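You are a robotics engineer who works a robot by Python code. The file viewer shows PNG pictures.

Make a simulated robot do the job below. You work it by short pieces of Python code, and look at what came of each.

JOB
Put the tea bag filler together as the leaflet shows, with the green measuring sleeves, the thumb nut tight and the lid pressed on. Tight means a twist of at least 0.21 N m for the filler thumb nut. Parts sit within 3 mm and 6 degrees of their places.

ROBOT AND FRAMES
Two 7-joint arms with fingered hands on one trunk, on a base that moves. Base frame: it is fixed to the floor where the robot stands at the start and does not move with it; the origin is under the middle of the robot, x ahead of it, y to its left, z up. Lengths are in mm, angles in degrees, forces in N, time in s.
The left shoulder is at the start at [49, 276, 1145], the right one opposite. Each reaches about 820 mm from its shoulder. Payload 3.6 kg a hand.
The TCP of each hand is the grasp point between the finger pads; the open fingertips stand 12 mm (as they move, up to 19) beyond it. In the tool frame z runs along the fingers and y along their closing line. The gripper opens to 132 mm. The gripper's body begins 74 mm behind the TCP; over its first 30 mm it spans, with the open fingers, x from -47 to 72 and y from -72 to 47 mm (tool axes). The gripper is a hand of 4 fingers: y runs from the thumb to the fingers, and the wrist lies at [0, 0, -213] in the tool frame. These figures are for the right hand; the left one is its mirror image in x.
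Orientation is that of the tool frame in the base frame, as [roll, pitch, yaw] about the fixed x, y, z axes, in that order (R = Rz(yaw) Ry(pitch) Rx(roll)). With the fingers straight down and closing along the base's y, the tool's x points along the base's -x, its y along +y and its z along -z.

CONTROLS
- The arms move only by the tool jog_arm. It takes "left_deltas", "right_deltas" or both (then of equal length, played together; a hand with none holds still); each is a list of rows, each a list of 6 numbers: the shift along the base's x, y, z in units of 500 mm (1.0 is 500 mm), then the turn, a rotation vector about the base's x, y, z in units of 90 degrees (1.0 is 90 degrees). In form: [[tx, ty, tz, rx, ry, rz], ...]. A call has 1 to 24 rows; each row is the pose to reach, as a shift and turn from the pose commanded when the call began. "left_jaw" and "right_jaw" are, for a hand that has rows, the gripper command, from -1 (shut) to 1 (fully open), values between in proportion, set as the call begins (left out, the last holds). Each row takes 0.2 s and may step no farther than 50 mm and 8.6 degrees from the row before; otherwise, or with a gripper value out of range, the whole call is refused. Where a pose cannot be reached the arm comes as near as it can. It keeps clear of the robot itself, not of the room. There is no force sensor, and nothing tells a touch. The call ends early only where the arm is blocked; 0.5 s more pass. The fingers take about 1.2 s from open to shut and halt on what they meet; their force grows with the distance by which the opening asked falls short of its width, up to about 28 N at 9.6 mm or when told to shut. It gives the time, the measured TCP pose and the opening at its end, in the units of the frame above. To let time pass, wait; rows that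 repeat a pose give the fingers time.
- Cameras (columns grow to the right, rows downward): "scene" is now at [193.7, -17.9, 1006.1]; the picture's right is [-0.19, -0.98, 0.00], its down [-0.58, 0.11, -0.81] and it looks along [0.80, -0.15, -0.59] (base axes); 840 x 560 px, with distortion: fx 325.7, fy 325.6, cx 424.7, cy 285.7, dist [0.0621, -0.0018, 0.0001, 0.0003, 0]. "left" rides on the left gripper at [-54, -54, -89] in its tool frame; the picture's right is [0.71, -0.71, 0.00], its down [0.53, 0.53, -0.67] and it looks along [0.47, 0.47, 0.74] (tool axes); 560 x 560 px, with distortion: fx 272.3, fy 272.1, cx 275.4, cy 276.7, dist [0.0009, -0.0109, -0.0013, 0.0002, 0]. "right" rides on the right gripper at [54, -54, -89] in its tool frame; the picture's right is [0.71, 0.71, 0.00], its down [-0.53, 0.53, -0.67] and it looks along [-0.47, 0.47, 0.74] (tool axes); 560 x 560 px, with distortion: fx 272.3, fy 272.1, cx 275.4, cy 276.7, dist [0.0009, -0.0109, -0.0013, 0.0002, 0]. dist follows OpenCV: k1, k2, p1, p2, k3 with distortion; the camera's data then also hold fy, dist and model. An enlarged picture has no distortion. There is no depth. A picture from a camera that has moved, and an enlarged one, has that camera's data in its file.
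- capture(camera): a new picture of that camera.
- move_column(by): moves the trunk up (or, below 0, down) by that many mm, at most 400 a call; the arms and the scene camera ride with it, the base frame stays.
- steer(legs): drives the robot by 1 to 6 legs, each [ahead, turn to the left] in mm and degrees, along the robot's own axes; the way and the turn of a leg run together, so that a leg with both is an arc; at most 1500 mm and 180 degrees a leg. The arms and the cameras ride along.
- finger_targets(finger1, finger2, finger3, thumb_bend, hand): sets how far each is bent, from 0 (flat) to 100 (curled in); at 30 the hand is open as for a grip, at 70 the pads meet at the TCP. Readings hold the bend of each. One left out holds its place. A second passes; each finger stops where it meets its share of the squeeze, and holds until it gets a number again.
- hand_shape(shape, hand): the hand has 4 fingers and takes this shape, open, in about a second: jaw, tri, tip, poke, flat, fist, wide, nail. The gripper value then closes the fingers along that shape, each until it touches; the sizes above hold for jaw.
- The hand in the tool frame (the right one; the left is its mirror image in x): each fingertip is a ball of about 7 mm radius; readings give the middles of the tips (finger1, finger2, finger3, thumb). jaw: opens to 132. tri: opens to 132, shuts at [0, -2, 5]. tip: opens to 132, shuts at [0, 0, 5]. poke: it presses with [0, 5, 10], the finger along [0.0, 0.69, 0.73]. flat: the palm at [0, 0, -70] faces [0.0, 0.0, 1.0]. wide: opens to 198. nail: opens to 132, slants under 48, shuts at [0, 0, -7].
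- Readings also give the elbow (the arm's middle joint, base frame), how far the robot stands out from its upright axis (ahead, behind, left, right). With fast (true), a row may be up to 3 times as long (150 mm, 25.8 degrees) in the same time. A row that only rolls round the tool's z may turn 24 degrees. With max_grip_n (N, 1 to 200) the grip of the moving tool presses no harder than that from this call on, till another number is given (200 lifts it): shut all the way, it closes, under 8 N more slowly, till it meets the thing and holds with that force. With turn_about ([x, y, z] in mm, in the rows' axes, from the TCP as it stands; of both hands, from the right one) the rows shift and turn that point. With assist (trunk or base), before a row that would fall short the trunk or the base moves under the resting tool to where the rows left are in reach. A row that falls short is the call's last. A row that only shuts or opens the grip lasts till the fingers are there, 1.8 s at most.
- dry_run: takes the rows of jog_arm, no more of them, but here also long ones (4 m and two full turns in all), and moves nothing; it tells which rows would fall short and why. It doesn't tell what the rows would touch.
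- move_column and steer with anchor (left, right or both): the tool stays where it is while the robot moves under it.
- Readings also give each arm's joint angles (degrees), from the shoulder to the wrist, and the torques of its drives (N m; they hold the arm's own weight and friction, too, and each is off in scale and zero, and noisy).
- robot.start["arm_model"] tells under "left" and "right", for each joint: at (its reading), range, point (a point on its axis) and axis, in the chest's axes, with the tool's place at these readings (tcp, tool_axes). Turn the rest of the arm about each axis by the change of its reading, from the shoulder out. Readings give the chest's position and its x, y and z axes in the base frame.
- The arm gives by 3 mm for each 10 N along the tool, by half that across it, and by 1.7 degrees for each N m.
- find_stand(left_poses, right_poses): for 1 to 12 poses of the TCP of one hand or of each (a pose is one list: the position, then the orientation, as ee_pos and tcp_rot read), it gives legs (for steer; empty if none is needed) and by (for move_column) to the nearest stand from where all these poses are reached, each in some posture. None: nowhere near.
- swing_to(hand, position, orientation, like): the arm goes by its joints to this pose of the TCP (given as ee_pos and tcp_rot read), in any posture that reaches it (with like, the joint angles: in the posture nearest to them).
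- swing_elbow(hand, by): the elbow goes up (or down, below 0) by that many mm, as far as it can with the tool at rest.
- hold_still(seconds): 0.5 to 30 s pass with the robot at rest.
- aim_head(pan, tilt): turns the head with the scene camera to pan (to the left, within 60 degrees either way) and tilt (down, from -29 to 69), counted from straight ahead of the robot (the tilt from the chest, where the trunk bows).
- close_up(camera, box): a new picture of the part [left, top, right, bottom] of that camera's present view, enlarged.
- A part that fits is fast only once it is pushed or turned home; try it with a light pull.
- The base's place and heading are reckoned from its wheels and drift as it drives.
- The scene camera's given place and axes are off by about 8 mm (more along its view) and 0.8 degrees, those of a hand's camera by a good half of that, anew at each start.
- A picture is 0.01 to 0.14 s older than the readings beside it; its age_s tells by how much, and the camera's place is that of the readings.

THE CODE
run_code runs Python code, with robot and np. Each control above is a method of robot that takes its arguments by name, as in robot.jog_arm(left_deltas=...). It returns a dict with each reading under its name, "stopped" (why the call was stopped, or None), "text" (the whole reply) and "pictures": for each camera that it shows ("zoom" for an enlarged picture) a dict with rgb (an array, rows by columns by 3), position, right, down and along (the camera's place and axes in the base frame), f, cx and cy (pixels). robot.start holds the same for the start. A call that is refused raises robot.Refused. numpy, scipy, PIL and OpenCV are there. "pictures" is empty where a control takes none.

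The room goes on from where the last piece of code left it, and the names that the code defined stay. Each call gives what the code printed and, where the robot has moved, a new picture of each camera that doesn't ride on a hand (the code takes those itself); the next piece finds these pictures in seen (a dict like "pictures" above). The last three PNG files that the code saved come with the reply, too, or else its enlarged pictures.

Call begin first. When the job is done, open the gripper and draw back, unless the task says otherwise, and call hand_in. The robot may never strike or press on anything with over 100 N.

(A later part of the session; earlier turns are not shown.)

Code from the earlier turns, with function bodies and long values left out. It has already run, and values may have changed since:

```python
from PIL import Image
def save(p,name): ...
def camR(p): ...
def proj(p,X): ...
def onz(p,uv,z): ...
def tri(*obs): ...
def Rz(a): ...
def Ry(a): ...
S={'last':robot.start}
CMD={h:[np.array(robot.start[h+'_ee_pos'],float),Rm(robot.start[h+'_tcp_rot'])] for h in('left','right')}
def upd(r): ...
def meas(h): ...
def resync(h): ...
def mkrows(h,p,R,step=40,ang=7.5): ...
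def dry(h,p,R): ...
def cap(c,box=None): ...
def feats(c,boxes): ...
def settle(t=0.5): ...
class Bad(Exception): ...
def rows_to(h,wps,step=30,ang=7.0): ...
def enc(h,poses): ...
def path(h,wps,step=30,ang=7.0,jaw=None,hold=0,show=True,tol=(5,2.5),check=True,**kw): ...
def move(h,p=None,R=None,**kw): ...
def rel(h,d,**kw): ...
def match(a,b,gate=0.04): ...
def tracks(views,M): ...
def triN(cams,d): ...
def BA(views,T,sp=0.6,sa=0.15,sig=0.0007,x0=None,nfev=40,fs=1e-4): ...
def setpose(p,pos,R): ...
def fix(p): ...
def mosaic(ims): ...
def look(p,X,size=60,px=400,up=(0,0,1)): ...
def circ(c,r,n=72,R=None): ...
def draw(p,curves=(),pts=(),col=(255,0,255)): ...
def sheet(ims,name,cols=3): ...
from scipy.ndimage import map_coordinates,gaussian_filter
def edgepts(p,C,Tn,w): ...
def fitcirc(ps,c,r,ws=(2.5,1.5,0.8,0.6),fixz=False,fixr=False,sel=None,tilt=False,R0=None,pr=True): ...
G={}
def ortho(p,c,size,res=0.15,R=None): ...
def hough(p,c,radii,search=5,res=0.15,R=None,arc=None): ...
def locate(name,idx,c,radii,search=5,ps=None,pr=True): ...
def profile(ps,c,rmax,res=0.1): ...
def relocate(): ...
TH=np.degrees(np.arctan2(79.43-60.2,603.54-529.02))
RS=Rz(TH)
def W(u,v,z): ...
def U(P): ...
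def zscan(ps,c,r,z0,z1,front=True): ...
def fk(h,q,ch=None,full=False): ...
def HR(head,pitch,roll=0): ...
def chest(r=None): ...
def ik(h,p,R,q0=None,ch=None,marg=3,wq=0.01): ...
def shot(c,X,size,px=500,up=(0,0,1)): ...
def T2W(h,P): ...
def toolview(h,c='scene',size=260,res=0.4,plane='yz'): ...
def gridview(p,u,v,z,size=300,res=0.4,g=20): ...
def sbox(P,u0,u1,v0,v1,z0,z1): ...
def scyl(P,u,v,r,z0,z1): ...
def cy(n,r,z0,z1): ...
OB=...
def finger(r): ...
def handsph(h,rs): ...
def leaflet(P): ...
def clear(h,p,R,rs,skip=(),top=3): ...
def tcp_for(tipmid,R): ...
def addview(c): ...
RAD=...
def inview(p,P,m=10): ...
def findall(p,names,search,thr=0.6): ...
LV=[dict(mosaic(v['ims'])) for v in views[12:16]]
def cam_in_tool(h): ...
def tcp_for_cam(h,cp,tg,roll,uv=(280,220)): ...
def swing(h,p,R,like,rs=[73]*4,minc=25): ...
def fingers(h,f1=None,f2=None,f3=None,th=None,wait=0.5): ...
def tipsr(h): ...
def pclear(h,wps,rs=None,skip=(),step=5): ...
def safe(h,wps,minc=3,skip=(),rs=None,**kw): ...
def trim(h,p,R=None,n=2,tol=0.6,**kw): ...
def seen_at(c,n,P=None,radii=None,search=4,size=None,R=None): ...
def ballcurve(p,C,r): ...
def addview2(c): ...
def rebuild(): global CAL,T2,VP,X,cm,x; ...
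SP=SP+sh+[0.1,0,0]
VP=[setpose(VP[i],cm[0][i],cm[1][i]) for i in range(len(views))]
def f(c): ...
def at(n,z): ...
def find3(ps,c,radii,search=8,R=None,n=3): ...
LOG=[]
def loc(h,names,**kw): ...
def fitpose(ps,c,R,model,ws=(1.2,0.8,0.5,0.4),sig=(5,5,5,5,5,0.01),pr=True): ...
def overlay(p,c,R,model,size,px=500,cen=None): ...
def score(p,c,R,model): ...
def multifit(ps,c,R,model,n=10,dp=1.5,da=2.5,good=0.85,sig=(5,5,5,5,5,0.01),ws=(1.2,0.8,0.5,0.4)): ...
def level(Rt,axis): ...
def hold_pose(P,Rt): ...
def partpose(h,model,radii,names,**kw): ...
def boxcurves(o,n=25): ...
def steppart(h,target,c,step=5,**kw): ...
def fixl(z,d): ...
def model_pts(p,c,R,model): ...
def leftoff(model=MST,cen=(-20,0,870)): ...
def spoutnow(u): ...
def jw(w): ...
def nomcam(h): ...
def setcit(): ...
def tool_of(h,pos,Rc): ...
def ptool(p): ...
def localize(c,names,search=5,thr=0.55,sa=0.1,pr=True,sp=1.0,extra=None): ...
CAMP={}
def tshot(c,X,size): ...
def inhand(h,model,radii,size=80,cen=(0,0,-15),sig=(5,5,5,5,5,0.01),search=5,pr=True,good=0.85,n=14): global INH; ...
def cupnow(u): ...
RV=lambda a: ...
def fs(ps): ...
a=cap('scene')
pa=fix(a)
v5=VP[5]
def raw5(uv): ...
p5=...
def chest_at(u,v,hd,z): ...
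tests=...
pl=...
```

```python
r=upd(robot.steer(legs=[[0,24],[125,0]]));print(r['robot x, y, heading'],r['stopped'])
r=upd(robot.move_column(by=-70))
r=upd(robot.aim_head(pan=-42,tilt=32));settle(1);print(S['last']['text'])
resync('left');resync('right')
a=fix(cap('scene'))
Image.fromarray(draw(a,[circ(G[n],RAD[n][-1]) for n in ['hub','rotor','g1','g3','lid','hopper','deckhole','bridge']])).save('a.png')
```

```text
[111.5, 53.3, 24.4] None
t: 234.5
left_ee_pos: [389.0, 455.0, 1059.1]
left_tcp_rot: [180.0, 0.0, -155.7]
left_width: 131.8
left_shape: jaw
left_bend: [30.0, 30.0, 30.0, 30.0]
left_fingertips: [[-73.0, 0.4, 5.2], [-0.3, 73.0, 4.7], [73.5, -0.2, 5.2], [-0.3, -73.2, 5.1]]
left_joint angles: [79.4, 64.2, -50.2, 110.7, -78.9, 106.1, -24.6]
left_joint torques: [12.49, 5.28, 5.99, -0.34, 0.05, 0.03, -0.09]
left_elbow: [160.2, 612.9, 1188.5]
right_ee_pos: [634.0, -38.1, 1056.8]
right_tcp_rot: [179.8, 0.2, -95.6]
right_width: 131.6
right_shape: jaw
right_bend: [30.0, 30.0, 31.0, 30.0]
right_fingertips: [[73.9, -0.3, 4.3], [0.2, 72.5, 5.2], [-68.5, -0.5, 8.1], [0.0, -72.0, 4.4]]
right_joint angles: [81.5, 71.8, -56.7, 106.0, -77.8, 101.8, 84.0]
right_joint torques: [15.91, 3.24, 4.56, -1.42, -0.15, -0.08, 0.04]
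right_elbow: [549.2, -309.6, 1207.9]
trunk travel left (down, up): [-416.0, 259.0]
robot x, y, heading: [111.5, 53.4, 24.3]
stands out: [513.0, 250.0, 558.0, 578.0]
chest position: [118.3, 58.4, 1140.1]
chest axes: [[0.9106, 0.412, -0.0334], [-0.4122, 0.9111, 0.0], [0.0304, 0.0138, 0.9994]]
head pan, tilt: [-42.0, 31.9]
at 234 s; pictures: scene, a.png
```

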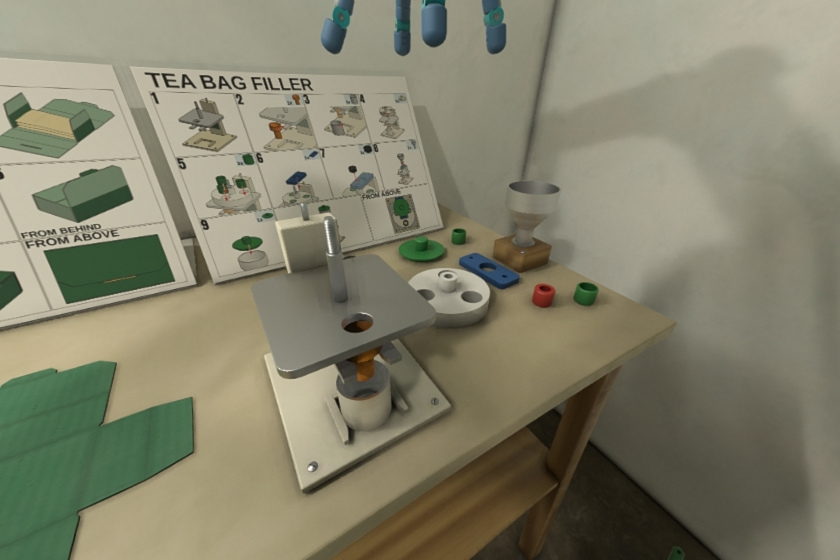

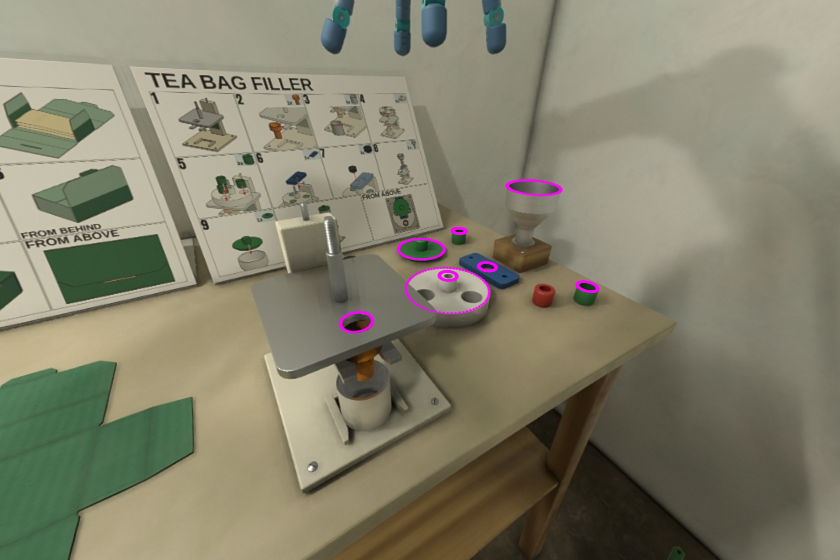

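```python
RAD['red']=[7.7,13.2];RAD['nut']=[4.1]
NA=['hub','rotor','rh1','rh2','rh3','bridge','b1','b2','g1','g2','g3','lid','deckhole','red']
REG=[]
for P,yaw in[(at('hub',1000),60),(at('hub',960),20),(W(60,-150,980),130),(W(20,-200,960),80)]:
    safe('right',[(P,RV(yaw))],minc=15,show=False);settle()
    tt,Rt=localize('right',NA,search=7,sp=5,sa=0.6)
    p0=fix(cap('right'));REG.append((CAMP['right'],(p0['position'],camR(p0)),(tt,Rt),meas('right'),(CMD['right'][0].copy(),CMD['right'][1].copy())))
    print('cmd-true',CMD['right'][0]-tt,'read-true',meas('right')[0]-tt)
localize('scene',NA,search=7,sp=5,sa=0.6)
save(cap('right'),'a.png')
```

```text
clear [(116.5, 'post', 'f3'), (117.9, 'spindle', 'f2'), (119.7, 'pin', 'f3'), (127.4, 'deck', 'f2')]
loc right [ 0.04  0.17 -0.55  0.11 -0.15 -0.04] sd [0.57 0.71 0.46] {'hub': 0.05, 'rotor': 0.03, 'rh1': 0.09, 'rh2': 0.06, 'rh3': 0.04, 'g2': 0.05, 'lid': 0.04, 'deckhole': 0.04}
cmd-true [-0.5  -1.32 -1.77] read-true [-1.43 -1.77 -0.07]
clear [(74.0, 'post', 'f2'), (82.1, 'deck', 'f2'), (90.1, 'pin', 'f2'), (95.1, 'hopper', 'th')]
loc right [ 1.11  1.34  0.18  0.04  0.01 -0.1 ] sd [0.63 0.45 0.39] {'hub': 0.07, 'rotor': 0.09, 'rh1': 0.05, 'rh2': 0.03, 'rh3': 0.03, 'bridge': 0.15, 'b1': 0.12, 'b2': 0.13, 'g2': 0.05, 'g3': 0.04}
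cmd-true [-0.81 -2.32 -0.53] read-true [-1.14 -0.57  0.17]
clear [(72.4, 'post', 'f3'), (82.6, 'deck', 'f2'), (83.7, 'pin', 'f3'), (84.5, 'spindle', 'f3')]
loc right [ 1.32  0.01 -0.19  0.13 -0.07 -0.12] sd [0.61 0.55 0.26] {'hub': 0.06, 'rotor': 0.07, 'rh1': 0.03, 'rh2': 0.07, 'rh3': 0.14, 'bridge': 0.14, 'b1': 0.12, 'g2': 0.08, 'deckhole': 0.06}
cmd-true [-0.07 -0.84 -1.87] read-true [-0.86 -0.81  0.63]
clear [(84.4, 'post', 'f3'), (85.7, 'spindle', 'f3'), (94.5, 'deck', 'f3'), (97.5, 'pin', 'f3')]
loc right [ 1.83  1.74  0.13 -0.2   0.11 -0.01] sd [0.81 0.74 0.38] {'hub': 0.11, 'rotor': 0.1, 'rh1': 0.07, 'rh2': 0.06, 'rh3': 0.17, 'b1': 0.11, 'deckhole': 0.1, 'red': 0.12}
cmd-true [-1.69 -2.1  -2.8 ] read-true [-2.55 -0.76 -0.8 ]
loc scene [ 2.09  1.   -0.11 -0.06  0.   -0.05] sd [0.46 0.32 0.46] {'hub': 0.06, 'rotor': 0.13, 'rh1': 0.05, 'rh2': 0.15, 'rh3': 0.01, 'bridge': 0.04, 'b1': 0.0, 'b2': 0.06, 'g1': 0.13, 'g3': 0.04, 'lid': 0.04, 'deckhole': 0.03, 'red': 0.15}
at 246 s; pictures: scene, a.png
```

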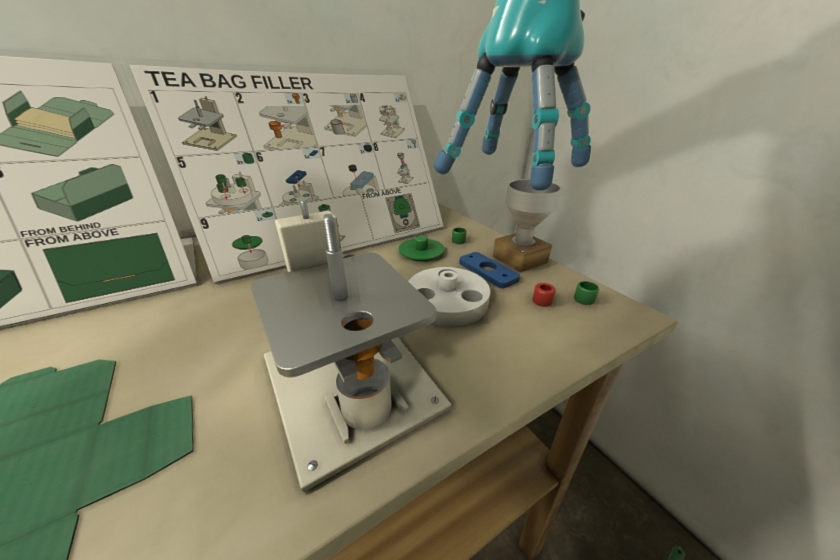

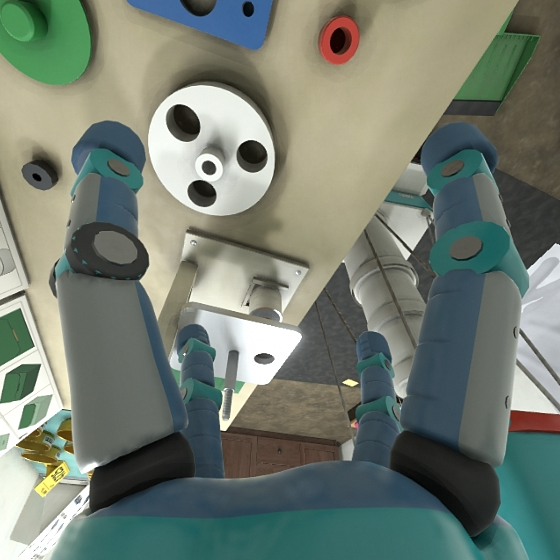

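```python
sh=np.array([-1.3,-0.9,0])
for n in G: G[n]=G[n]+sh
SP=SP+sh
hubU=U(G['hub']);angs=[np.degrees(np.arctan2(*(U(G[n])-hubU)[[1,0]])) for n in('rh1','rh2','rh3')];print(angs,[np.linalg.norm((U(G[n])-hubU)[:2]) for n in('rh1','rh2','rh3')])
rot0=np.mean([angs[0]+180,angs[1]+60,angs[2]-60]);print('rotor is turned by',rot0)
HO=[(37*np.cos(a),37*np.sin(a),0) for a in np.radians([180,-60,60])]
MROT=[('c',12,0,'all'),('c',6.3,0,'all'),('c',58.1,-20.1,'all')]+[('c',14.5,-20.1,'all',o) for o in HO]
Rp=RV(TH+45+rot0);pk=tcp_for(at('hub',773),Rp)
move('right',jaw=1,max_grip_n=28,show=False)
safe('right',[(pk+[0,0,130],Rp),(pk+[0,0,35],Rp)],minc=5,step=20);settle()
tt,Rt=loc('right',NA);e=pk+[0,0,35]-tt;print(e)
safe('right',[(CMD['right'][0]+e-[0,0,35],Rp)],minc=3,step=10);settle()
tt,Rt=loc('right',NA);e=pk-tt;print(e,S['last']['right_fingertips'])
sheet([cap('right'),shot('scene',pk,200,560)],'a.png')
```

```text
[np.float64(-154.97410498024294), np.float64(-34.88562065755624), np.float64(85.12392585681269)] [np.float64(37.02910711227201), np.float64(37.020257854322985), np.float64(37.110886277580065)]
rotor is turned by 25.088066739671167
clear [(17.7, 'rotor', 'f3'), (33.0, 'bridge', 'f1'), (39.4, 'table', 'f3'), (45.7, 'deck', 'f3')]
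t=249.4 right pos [645.9 -85.8 814.7] rot [-180.     0.2  -95.5] err [2.57 1.45 2.8 ] [ 0.2  -0.02 -0.06] w 131.6 
   q [  56.4   70.8  -68.2  106.4 -100.2   75.2   77.9] tau [14.14  5.48  4.48  0.31 -0.2  -0.05  0.06] bend [30.0, 30.0, 31.0, 30.0]
loc right [-0.88 -1.06 -0.38 -0.01  0.02  0.01] sd [0.23 0.23 0.28] {'hub': 0.06, 'rotor': 0.03, 'rh1': 0.02, 'rh2': 0.02, 'rh3': 0.02}
[-1.57 -1.12 -1.3 ]
clear [(0.2, 'rotor', 'f3'), (3.1, 'table', 'f3'), (7.6, 'bridge', 'f1'), (29.4, 'plate', 'f3')]
Traceback (most recent call last):
  File "code73", line 13, in <module>
    safe('right',[(CMD['right'][0]+e-[0,0,35],Rp)],minc=3,step=10);settle()
    ~~~~^^^^^^^^^^^^^^^^^^^^^^^^^^^^^^^^^^^^^^^^^^^^^^^^^^^^^^^^^^
  File "code33", line 16, in safe
    if c[0][0]<minc: raise Bad('not clear')
                     ^^^^^^^^^^^^^^^^^^^^^^
Bad: not clear
at 250 s; pictures: scene, 1468_zoom.png, 1470_zoom.png, 1472_zoom.png
```

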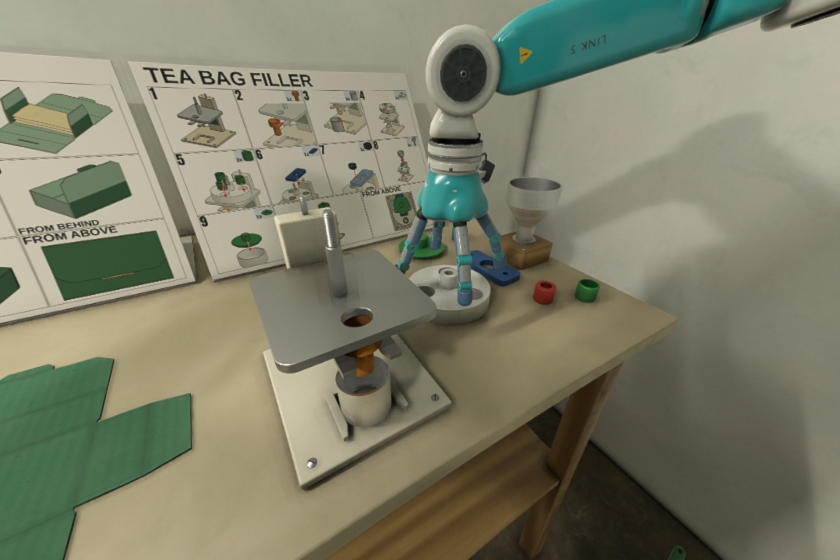

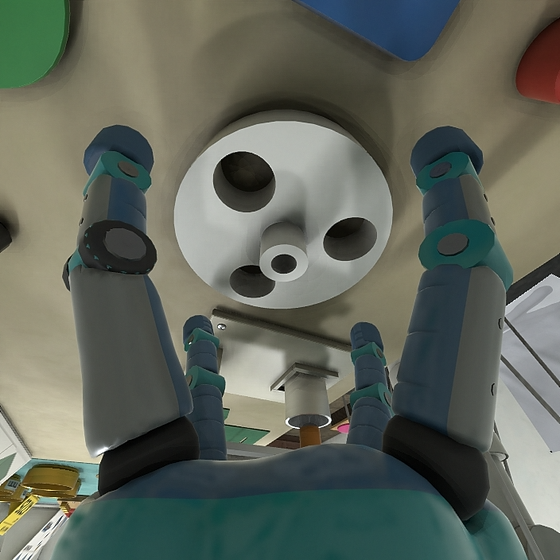

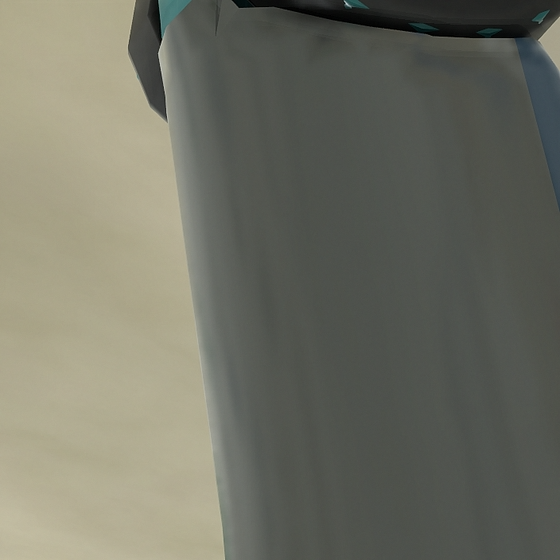

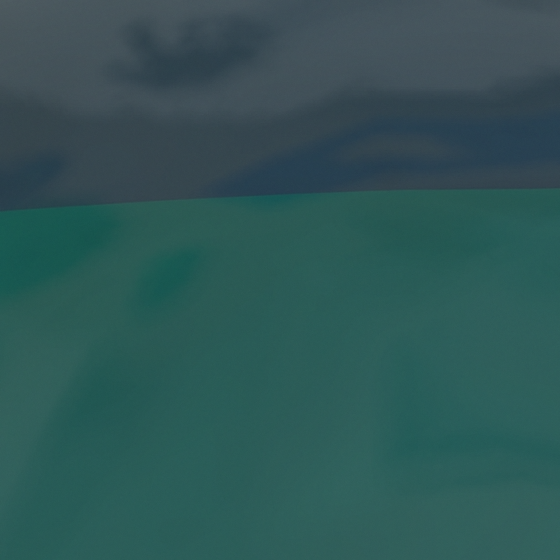

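```python
OFF={'left':np.zeros(3),'right':np.zeros(3)}
def pclear(h,wps,rs=None,skip=(),step=5):
    rs=rs or tipsr(h);best={}
    for p,R in rows_to(h,wps,step,3):
        for d,k,n in clear(h,p-OFF[h],R,rs,skip,top=4):
            if k not in best or d<best[k][0]: best[k]=(d,k,n)
    return sorted(best.values())[:4]
def loc(h,names,**kw):
    tt,Rt=localize(h,names,**kw);OFF[h]=CMD[h][0]-tt;LOG.append((h,CMD[h][0].copy(),meas(h)[0],tt,np.array(S['last'][h+'_joint angles'])));return tt,Rt
def go(h,wps,**kw):
    "waypoints as true poses"
    return safe(h,[(np.array(p)+OFF[h],R) for p,R in wps],**kw)
NR=['hub','rotor','rh1','rh2','rh3']
move('right',jaw=0.8,show=False);move('right',jaw=1,hold=3,show=False);print(S['last']['right_fingertips'])
tt,Rt=loc('right',NR)
go('right',[(pk+[0,0,25],Rp),(pk,Rp)],minc=2.5,step=10);settle()
tt,Rt=loc('right',NR);e=pk-tt;print(e)
sheet([cap('right'),shot('scene',pk,200,560)],'a.png')
```

```text
[[73.2, 0.3, 6.3], [0.1, 72.9, 4.9], [-72.2, 0.0, 4.8], [0.4, -71.2, 5.6]]
loc right [-0.92 -1.08 -0.4  -0.01  0.03  0.01] sd [0.23 0.23 0.28] {'hub': 0.06, 'rotor': 0.0, 'rh1': 0.02, 'rh2': 0.02, 'rh3': 0.03}
clear [(3.7, 'rotor', 'th'), (4.5, 'table', 'th'), (8.2, 'bridge', 'f1'), (26.6, 'plate', 'f3')]
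t=253.6 right pos [643.3 -88.7 778.4] rot [-180.     0.1  -95.5] err [ 1.6  -0.36  2.88] [ 0.1  -0.01 -0.06] w 131.4 
   q [  53.3   68.5  -69.7  104.1 -103.6   72.1   77.8] tau [15.17  5.22  4.52  0.66 -0.19  0.03  0.09] bend [30.0, 30.0, 30.0, 30.0]
loc right [-0.51 -0.95 -1.1  -0.01  0.01 -0.01] sd [0.18 0.19 0.22] {'hub': 0.03, 'rh1': 0.02, 'rh2': 0.03, 'rh3': 0.03}
[ 0.94  0.61 -1.1 ]
at 254 s; pictures: scene, a.png
```

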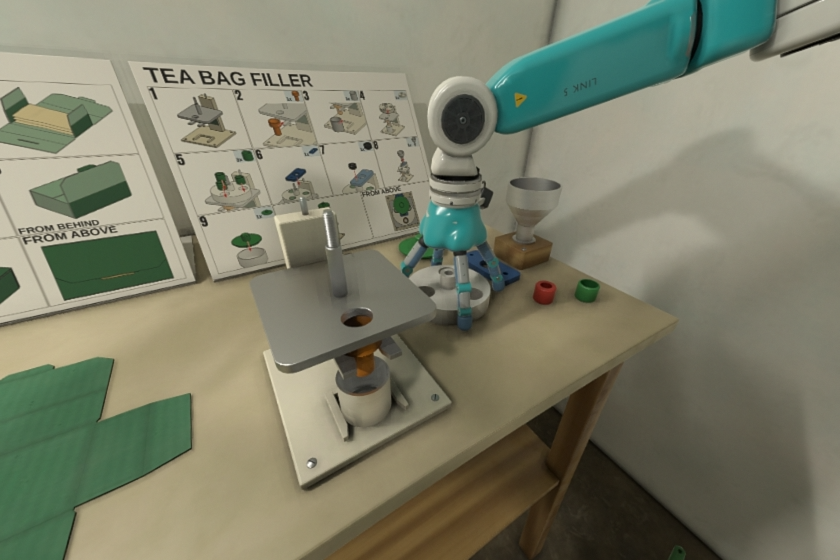

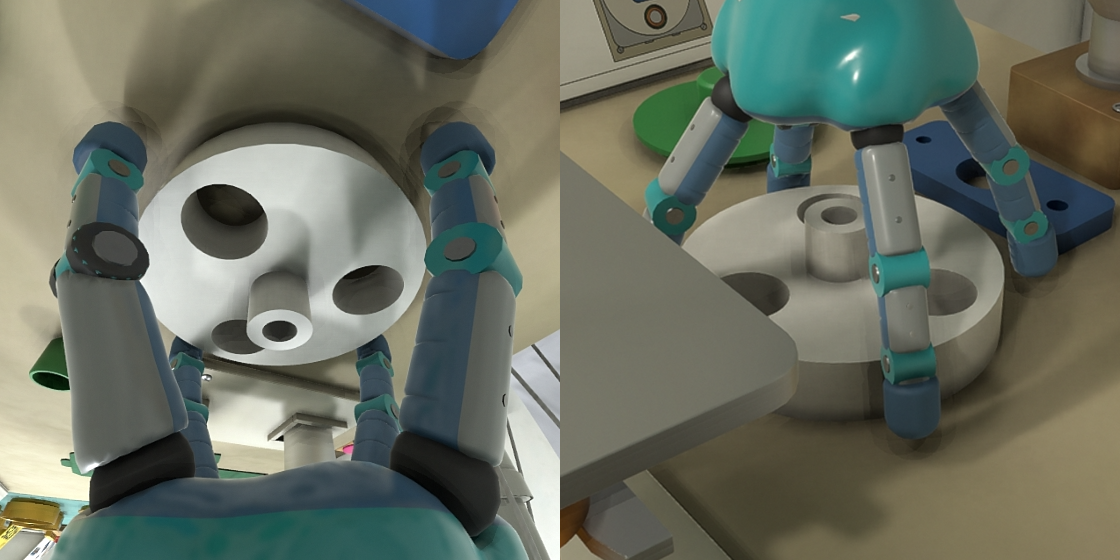

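```python
INH=(Rt.T@(G['hub']-tt),Rt.T@Rz(TH+rot0))
kr=dict(size=150,cen=(0,0,-20),sig=(5,5,5,5,5,5),good=0.7)
def yawof(R): return np.degrees(np.arctan2(R[1,0],R[0,0]))-TH
a=inhand('right',MROT,[6.3,12],**kr)
move('right',jaw=-1,max_grip_n=28,hold=4);settle();print(S['last']['right_fingertips'])
a=inhand('right',MROT,[6.3,12],**kr)
rel('right',[0,0,10],step=5);settle(1)
b=inhand('right',MROT,[6.3,12],**kr);print(yawof(CMD['right'][1]@INH[1]))
sheet([a,b],'a.png')
```

```text
U [  76.14 -169.39  806.07] tilt(u,v) [0.05 0.03] in hand [ -0.81  -0.88 -25.88] moved [-0.13 -0.01  0.08] turned 0.07 score 0.86
t=255.9 right pos [643.6 -88.5 778.9] rot [-179.9    0.1  -95.5] err [ 1.9  -0.16  3.38] [ 0.09 -0.11 -0.06] w 109.2 
   q [  53.4   68.6  -69.7  104.2 -103.7   72.1   77.9] tau [14.21  5.18  4.16  0.19 -0.08  0.    0.  ] bend [37.0, 37.0, 37.0, 37.0]
[[60.6, -0.4, 5.5], [-0.1, 60.5, 5.8], [-62.7, 0.2, 6.4], [-0.7, -61.6, 5.3]]
  U [  76.01 -169.7   806.12] tilt(u,v) [0.05 0.04] in hand [ -0.46  -0.63 -25.74] moved [0.36 0.26 0.14] turned 0.09 score 0.88
t=257.3 right pos [641.8 -89.  788.9] rot [-180.     0.2  -95.4] err [ 0.1  -0.66  3.38] [ 0.2  -0.02  0.04] w 109.2 
   q [  53.9   69.5  -69.1  105.3 -102.9   72.9   78. ] tau [16.44  4.98  5.13  0.3  -0.06  0.03  0.03] bend [37.0, 37.0, 37.0, 37.0]
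  U [  74.66 -170.92  815.22] tilt(u,v) [ 0.1  -0.05] in hand [ -0.43  -0.64 -25.64] moved [ 0.02 -0.01  0.1 ] turned 0.03 score 0.85
25.501284351597292
at 258 s; pictures: scene, a.png
```

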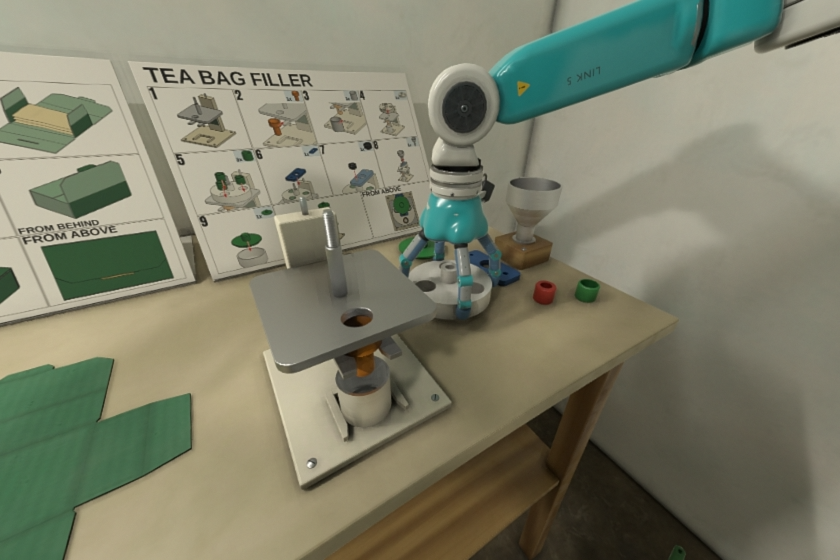

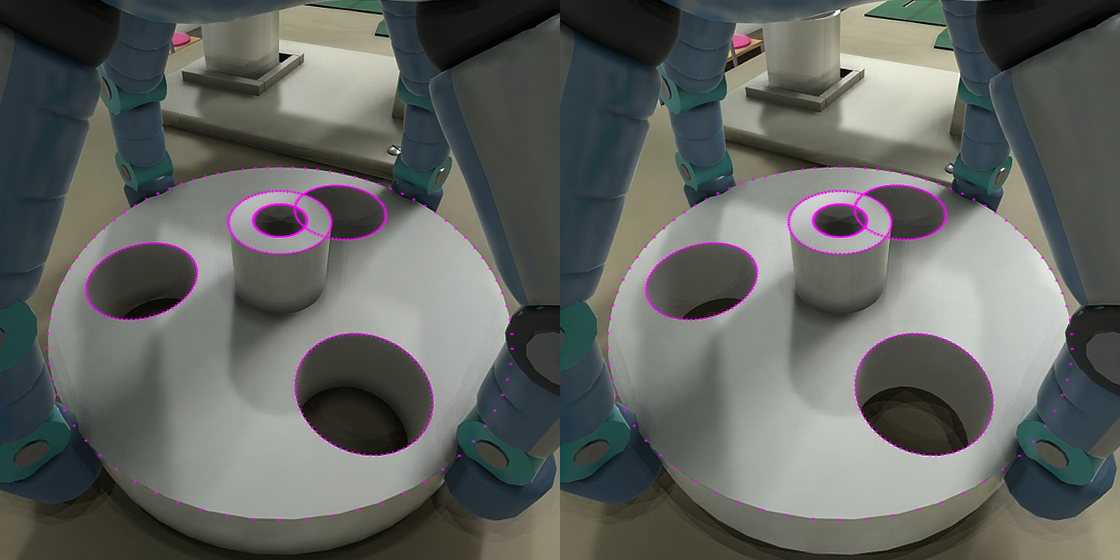

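```python
for k in('rotor','hub'): OB.pop(k)
pL,RL=tcp_for_cam('left',W(20,300,955),W(0,0,925),200)
print(ik('left',pL,RL))
safe('left',[(pL+[-20,50,70],RL),(pL,RL)],minc=30);settle()
def pose_for(P,Rpart):
    Rt=Rpart@INH[1].T;return np.array(P)-Rt@INH[0],Rt
p0,R0=CMD['right'][0].copy(),CMD['right'][1].copy()
pa_,Ra=pose_for(W(0,0,946+44+15),RS)
print(clear('right',*pose_for(W(0,0,917),RS),[73]*4))
safe('right',[(np.r_[p0[:2],pa_[2]+5],R0),(pa_+OFF['right']*0.5,Ra)],minc=3,step=20);settle(1)
b=inhand('right',MROT,[6.3,12],**kr)
sheet([b,shot('left',W(0,0,950),170,560),shot('scene',W(0,0,950),170,560)],'a.png')
```

```text
(array([ 57.3 ,  45.13, -53.68, 107.7 , -78.78,  48.58,  75.12]), np.float64(0.007876242716106171))
clear [(131.3, 'table', 'f1'), (132.5, 'deck', 'f2'), (146.4, 'post', 'f3'), (148.9, 'spindle', 'f3')]
t=263.5 left pos [487.5 234.2 957.8] rot [151.7 -51.3 -34.3] err [-1.01 -0.99 -0.6 ] [-0.15 -0.01 -0.07] w 131.8 
   q [ 69.2  50.6 -68.8 108.3 -67.7  37.   71.1] tau [13.05  5.3   6.13  1.27  0.23 -0.38 -0.14] bend [30.0, 30.0, 30.0, 30.0]
[(5.7, 'deck', 'f2'), (13.4, 'spindle', 'wrist'), (21.4, 'post', 'f3')]
clear [(20.3, 'table', 'f2'), (24.3, 'bridge', 'f1'), (30.8, 'spindle', 'f2'), (36.8, 'pin', 'f3')]
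t=268.5 right pos [527.6  60.  978.2] rot [-179.9   -0.1 -120.9] err [0.84 1.51 1.18] [-0.06  0.09  0.04] w 109.2 
   q [ 81.4  54.6 -62.9 119.5 -84.7  95.2 137.2] tau [17.12  3.08  4.87 -0.99 -0.04 -0.04 -0.01] bend [37.0, 37.0, 37.0, 37.0]
  U [  -0.11    1.13 1005.1 ] tilt(u,v) [0.1  0.01] in hand [ -0.63  -0.67 -25.6 ] moved [-0.2  -0.03  0.04] turned 0.07 score 0.85
at 270 s; pictures: scene, a.png
```

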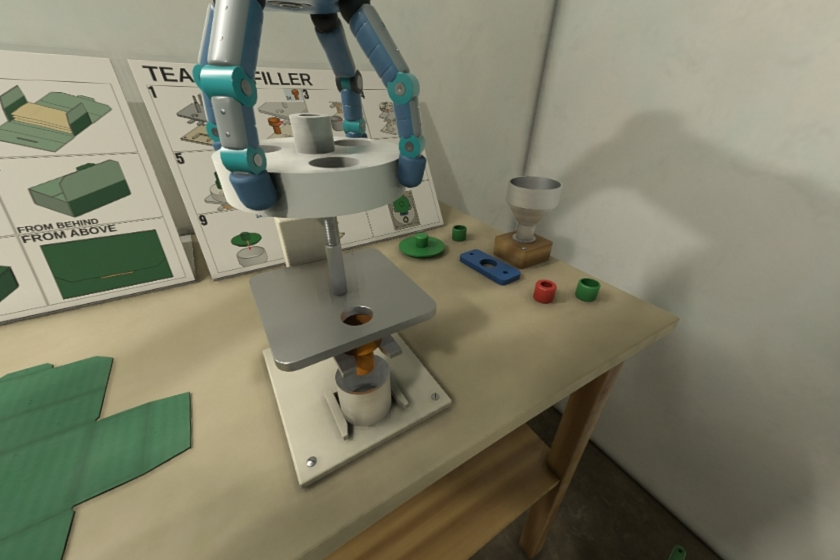

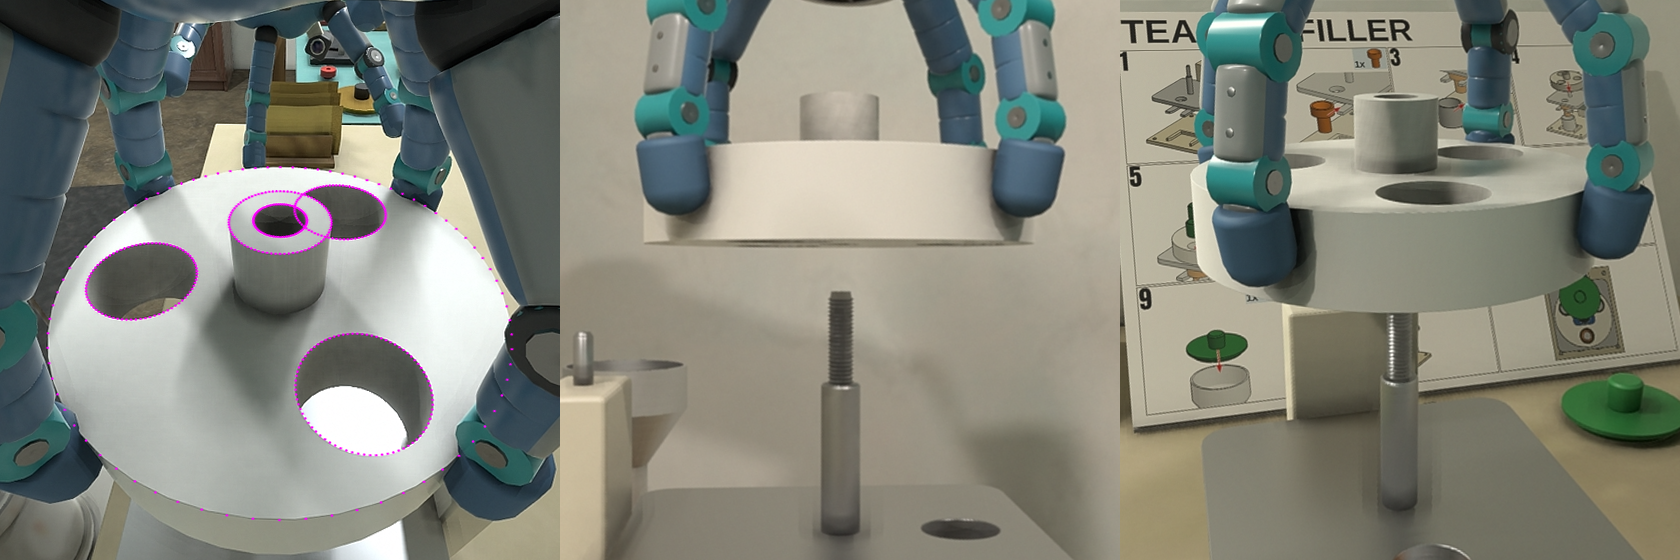

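```python
def sil(p,P,r,z0,z1,search=4,plot=False):
    "lateral offset (along the view's horizontal right) of a vertical cylinder near P=(x,y); z in the stand frame"
    P=np.array(P,float);a=P-p['position'];a[2]=0;d=np.linalg.norm(a);a/=d;rt=np.array([a[1],-a[0],0])
    if 'blur' not in p: p['blur']=gaussian_filter(p['rgb'].astype(np.float32),(0.8,0.8,0))
    s=np.arange(-r-search-2,r+search+2,0.04);zs=np.linspace(z0,z1,25)+SP[2]
    back=r*r/d;re=r*np.sqrt(1-(r/d)**2)
    Q=np.array([P[0],P[1],0])-back*a+s[None,:,None]*rt+zs[:,None,None]*np.array([0,0,1.]);u=proj(p,Q.reshape(-1,3))
    I=np.stack([map_coordinates(p['blur'][...,k],[u[:,1],u[:,0]],order=1,mode='nearest') for k in range(3)],-1).reshape(len(zs),len(s),3)
    g=np.linalg.norm(np.gradient(gaussian_filter(np.log(I+15),(1,2,0)),axis=1),axis=-1)/0.04;g=np.tanh(g/0.4).mean(0)
    o=np.arange(-search,search,0.02);best=None
    for dr in(-0.3,-0.2,-0.1,0,0.1,0.2,0.3):
        sc=np.sqrt(np.interp(o-re-dr,s,g)*np.interp(o+re+dr,s,g))*(1-0.3*abs(dr));k=sc.argmax()
        if best is None or sc[k]>best[1]: best=(o[k],sc[k],dr)
    return best[0],best[1],rt,best[2]
def reloff(part,ref,cen,size,cams=('scene','left'),pr=True):
    "part, ref: (P,r,z0,z1) or dict by camera; gives the part's xy error"
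    A=[];b=[];zs=[]
    for c in cams:
        z=shot(c,cen,size)['src'];zs.append(z)
        pa=part[c] if isinstance(part,dict) else part;rf=ref[c] if isinstance(ref,dict) else ref
        o1,s1,rt,d1=sil(z,*pa);o2,s2,_,d2=sil(z,*rf);A.append(rt[:2]);b.append(o1-o2)
        if pr: print(f'   {c}: part {o1:.2f} ({s1:.2f},{d1}) ref {o2:.2f} ({s2:.2f},{d2})')
    e=np.r_[np.linalg.lstsq(np.array(A),np.array(b),rcond=None)[0],0]
    if pr: print('   offset (u,v)',(RS.T@e)[:2])
    return e,zs
def ztop(h='right'):
    tp,Rt=ptool(fix(cap(h)));return U(tp+Rt@INH[0])[2]
def rotoff():
    zt=ztop();print('hub top',round(zt,1),'bottom',round(zt-44,1))
    e,zs=reloff((W(0,0,0),12,zt-11,zt-3),(W(0,0,0),6,877,min(910,zt-44-26)),W(0,0,(zt+873)/2),zt-873+30);return e,zt,zs
e,zt,zs=rotoff()
rel('right',-e+[0,0,(950+44)-zt],step=6,show=False);settle()
e,zt,zs=rotoff()
if np.linalg.norm(e)<1.3:
    rel('right',-e*0.8+[0,0,(924+44)-zt],step=5,show=False);settle()
    e,zt,zs=rotoff()
b=inhand('right',MROT,[6.3,12],**kr)
sheet([b]+[look(z,W(0,0,925),130,560) for z in zs],'a.png')
```

```text
hub top 1005.1 bottom 961.1
   scene: part -1.06 (0.91,0) ref -0.28 (0.64,0)
   left: part -0.14 (0.82,0) ref 0.16 (0.87,0)
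   offset (u,v) [0.35 0.71]
hub top 994.7 bottom 950.7
   scene: part -0.54 (0.88,0) ref -0.28 (0.69,0)
   left: part 0.46 (0.86,0) ref 0.16 (0.89,0)
   offset (u,v) [-0.28  0.34]
hub top 968.6 bottom 924.6
   scene: part -0.48 (0.68,0) ref -0.28 (0.50,0)
   left: part 0.28 (0.89,0) ref 0.12 (0.95,0)
   offset (u,v) [-0.14  0.24]
  U [ -0.65   0.2  968.51] tilt(u,v) [0.05 0.06] in hand [ -0.66  -0.68 -25.55] moved [-0.03 -0.01  0.04] turned 0.13 score 0.83
at 273 s; pictures: scene, a.png
```

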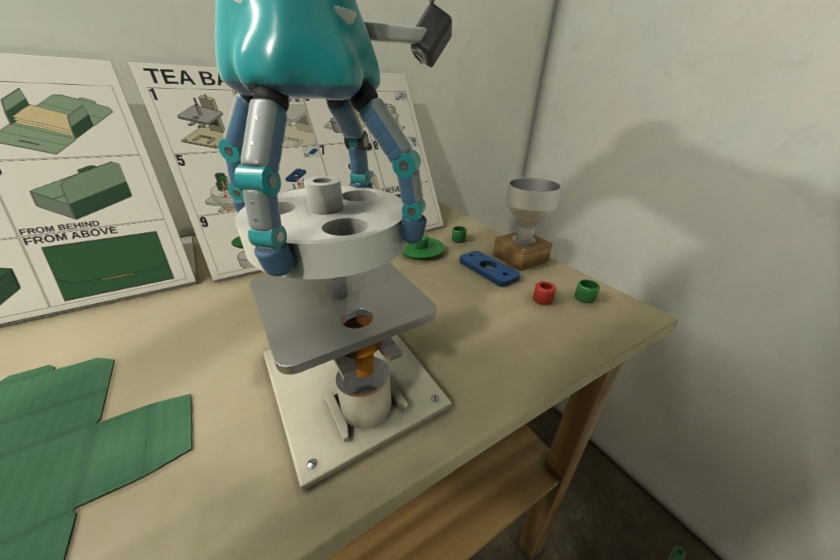

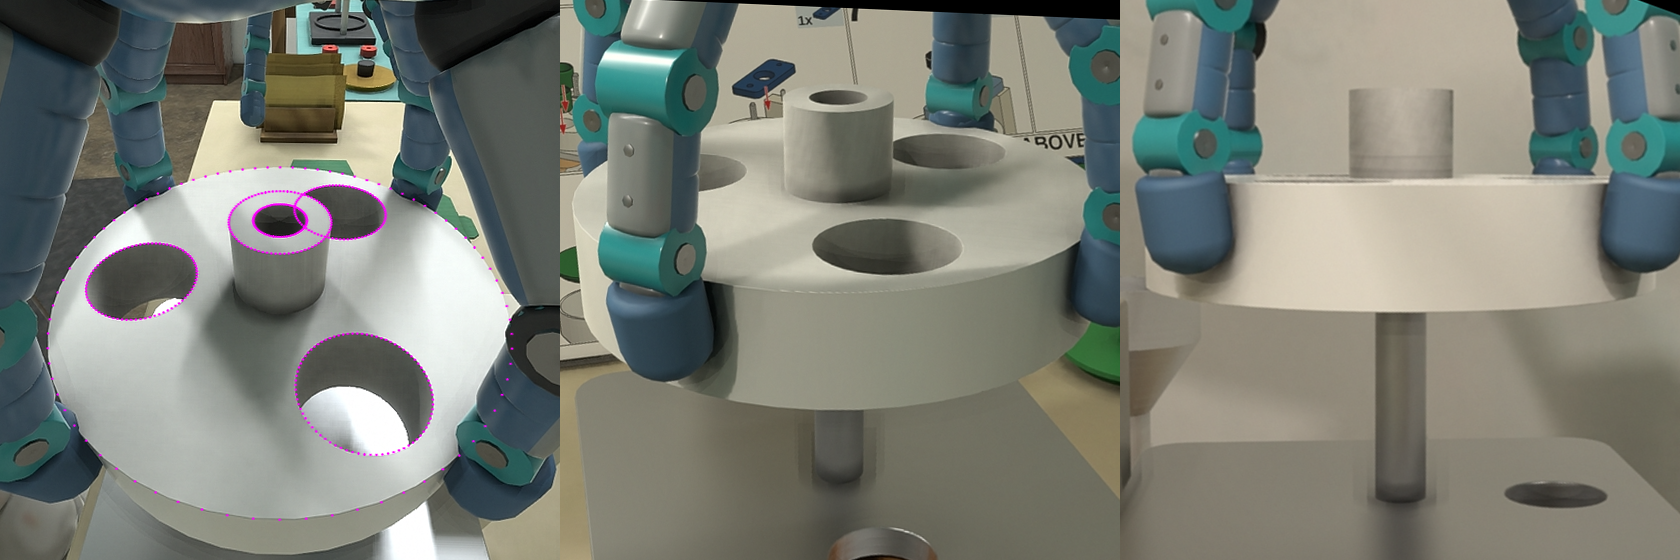

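```python
rel('right',-e*0.8+[0,0,-11],step=2.5);settle()
b=inhand('right',MROT,[6.3,12],**kr);zt=ztop();print('bottom',zt-44)
if zt-44<915 and abs(INH[0][2]+25.55)<0.6:
    rel('right',[0,0,-18],step=4);settle()
    b=inhand('right',MROT,[6.3,12],**kr);zt=ztop();print('bottom',zt-44,'yaw',yawof(ptool(fix(cap('right')))[1]@INH[1]))
sheet([b,shot('left',W(0,0,910),130,560)],'a.png')
```

```text
t=274.6 right pos [526.7  58.1 930.8] rot [-179.9   -0.1 -120.9] err [-0.34  0.75  2.6 ] [-0.06  0.09  0.04] w 109.2 
   q [ 76.7  53.7 -67.2 120.1 -91.3  90.8 136.7] tau [16.81  3.96  4.64 -0.79 -0.44  0.3   0.03] bend [37.0, 37.0, 37.0, 37.0]
  U [ -0.52  -1.26 957.79] tilt(u,v) [0.05 0.04] in hand [ -0.73  -0.53 -25.62] moved [-0.06  0.15 -0.07] turned 0.0 score 0.84
bottom 913.7941997348196
t=276.6 right pos [527.5  58.3 913.3] rot [-179.9   -0.1 -120.9] err [0.46 0.95 3.1 ] [-0.06  0.09  0.04] w 109.2 
   q [ 75.   53.1 -68.5 119.9 -93.8  89.5 136.6] tau [16.9   3.44  4.67 -1.01 -0.56  0.26  0.06] bend [37.0, 37.0, 37.0, 37.0]
  U [ -0.15   0.01 939.93] tilt(u,v) [0.01 0.1 ] in hand [ -0.73  -0.51 -25.6 ] moved [-0.    0.02  0.02] turned 0.04 score 0.81
bottom 895.9335082057248 yaw 0.15903634202113004
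at 277 s; pictures: scene, a.png
```

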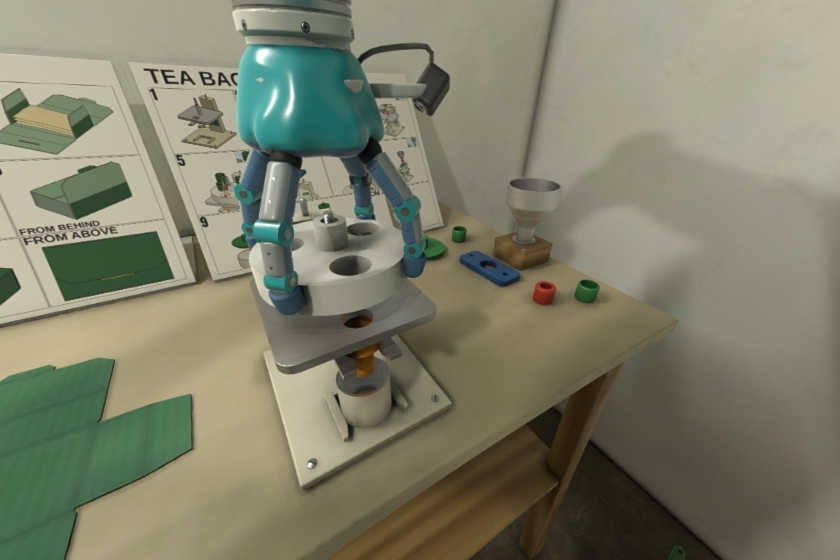

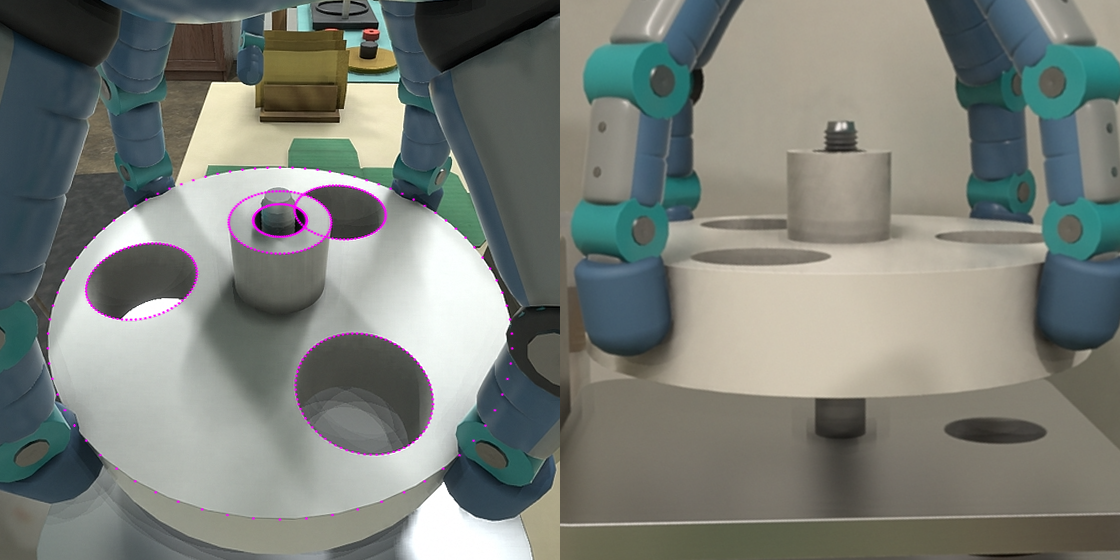

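```python
rel('right',[0,0,-19],step=4,show=False);settle()
zt=ztop();print('bottom',zt-44)
rel('right',[0,0,873.0-(zt-44)],step=2);settle()
b=inhand('right',MROT,[6.3,12],**kr)
a=shot('left',W(0,0,900),140,560)
move('right',jaw=1,hold=3,show=False);settle()
b=inhand('right',MROT,[6.3,12],**kr);print('yaw',yawof(ptool(fix(cap('right')))[1]@INH[1]))
OB['rotor']=('c',0,0,58,873,897);OB['hub']=('c',0,0,12,897,917)
OFF['right']=CMD['right'][0]-ptool(fix(cap('right')))[0]
safe('right',[(CMD['right'][0]+[0,0,30],CMD['right'][1])],minc=2,step=8)
safe('right',[(CMD['right'][0]+[0,0,70],CMD['right'][1])],minc=5,step=20);settle()
sheet([a,b,shot('left',W(0,0,900),140,560)],'a.png')
```

```text
bottom 876.5818131533056
t=280.1 right pos [526.9  58.1 891. ] rot [-179.9   -0.1 -120.9] err [-0.14  0.75  3.38] [-0.06  0.09  0.04] w 109.2 
   q [ 72.8  52.3 -70.1 119.4 -96.9  88.  136.5] tau [16.64  3.76  4.58 -0.04 -0.16  0.03  0.  ] bend [38.0, 37.0, 36.0, 37.0]
  U [ -0.67   0.51 917.77] tilt(u,v) [-0.03  0.1 ] in hand [ -0.81  -0.51 -25.56] moved [-0.09 -0.    0.04] turned 0.04 score 0.78
  U [ -0.52   0.66 917.68] tilt(u,v) [-0.    0.05] in hand [ -0.64  -0.13 -25.25] moved [0.17 0.38 0.31] turned 0.14 score 0.76
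yaw 0.24968371588723137
clear [(4.8, 'rotor', 'th'), (11.7, 'deck', 'f2'), (19.4, 'spindle', 'wrist'), (21.8, 'post', 'f3')]
t=284.0 right pos [527.6  57.7 919.6] rot [-179.9    0.  -120.8] err [0.56 0.35 1.98] [0.02 0.04 0.14] w 131.8 
   q [ 75.5  53.2 -67.8 120.  -92.9  90.3 136.7] tau [17.2   3.06  4.78 -0.43 -0.06  0.   -0.01] bend [30.0, 30.0, 30.0, 30.0]
clear [(21.4, 'rotor', 'f3'), (23.1, 'post', 'f3'), (41.7, 'deck', 'f2'), (45.7, 'pin', 'f3')]
t=285.1 right pos [528.7  59.1 989.9] rot [-179.9    0.  -120.8] err [1.66 1.75 2.28] [0.02 0.04 0.14] w 131.8 
   q [ 82.3  55.  -62.2 119.2 -83.2  95.9 136.8] tau [16.86  2.43  4.28 -1.64 -0.14  0.03  0.06] bend [30.0, 30.0, 30.0, 30.0]
at 286 s; pictures: scene, a.png
```

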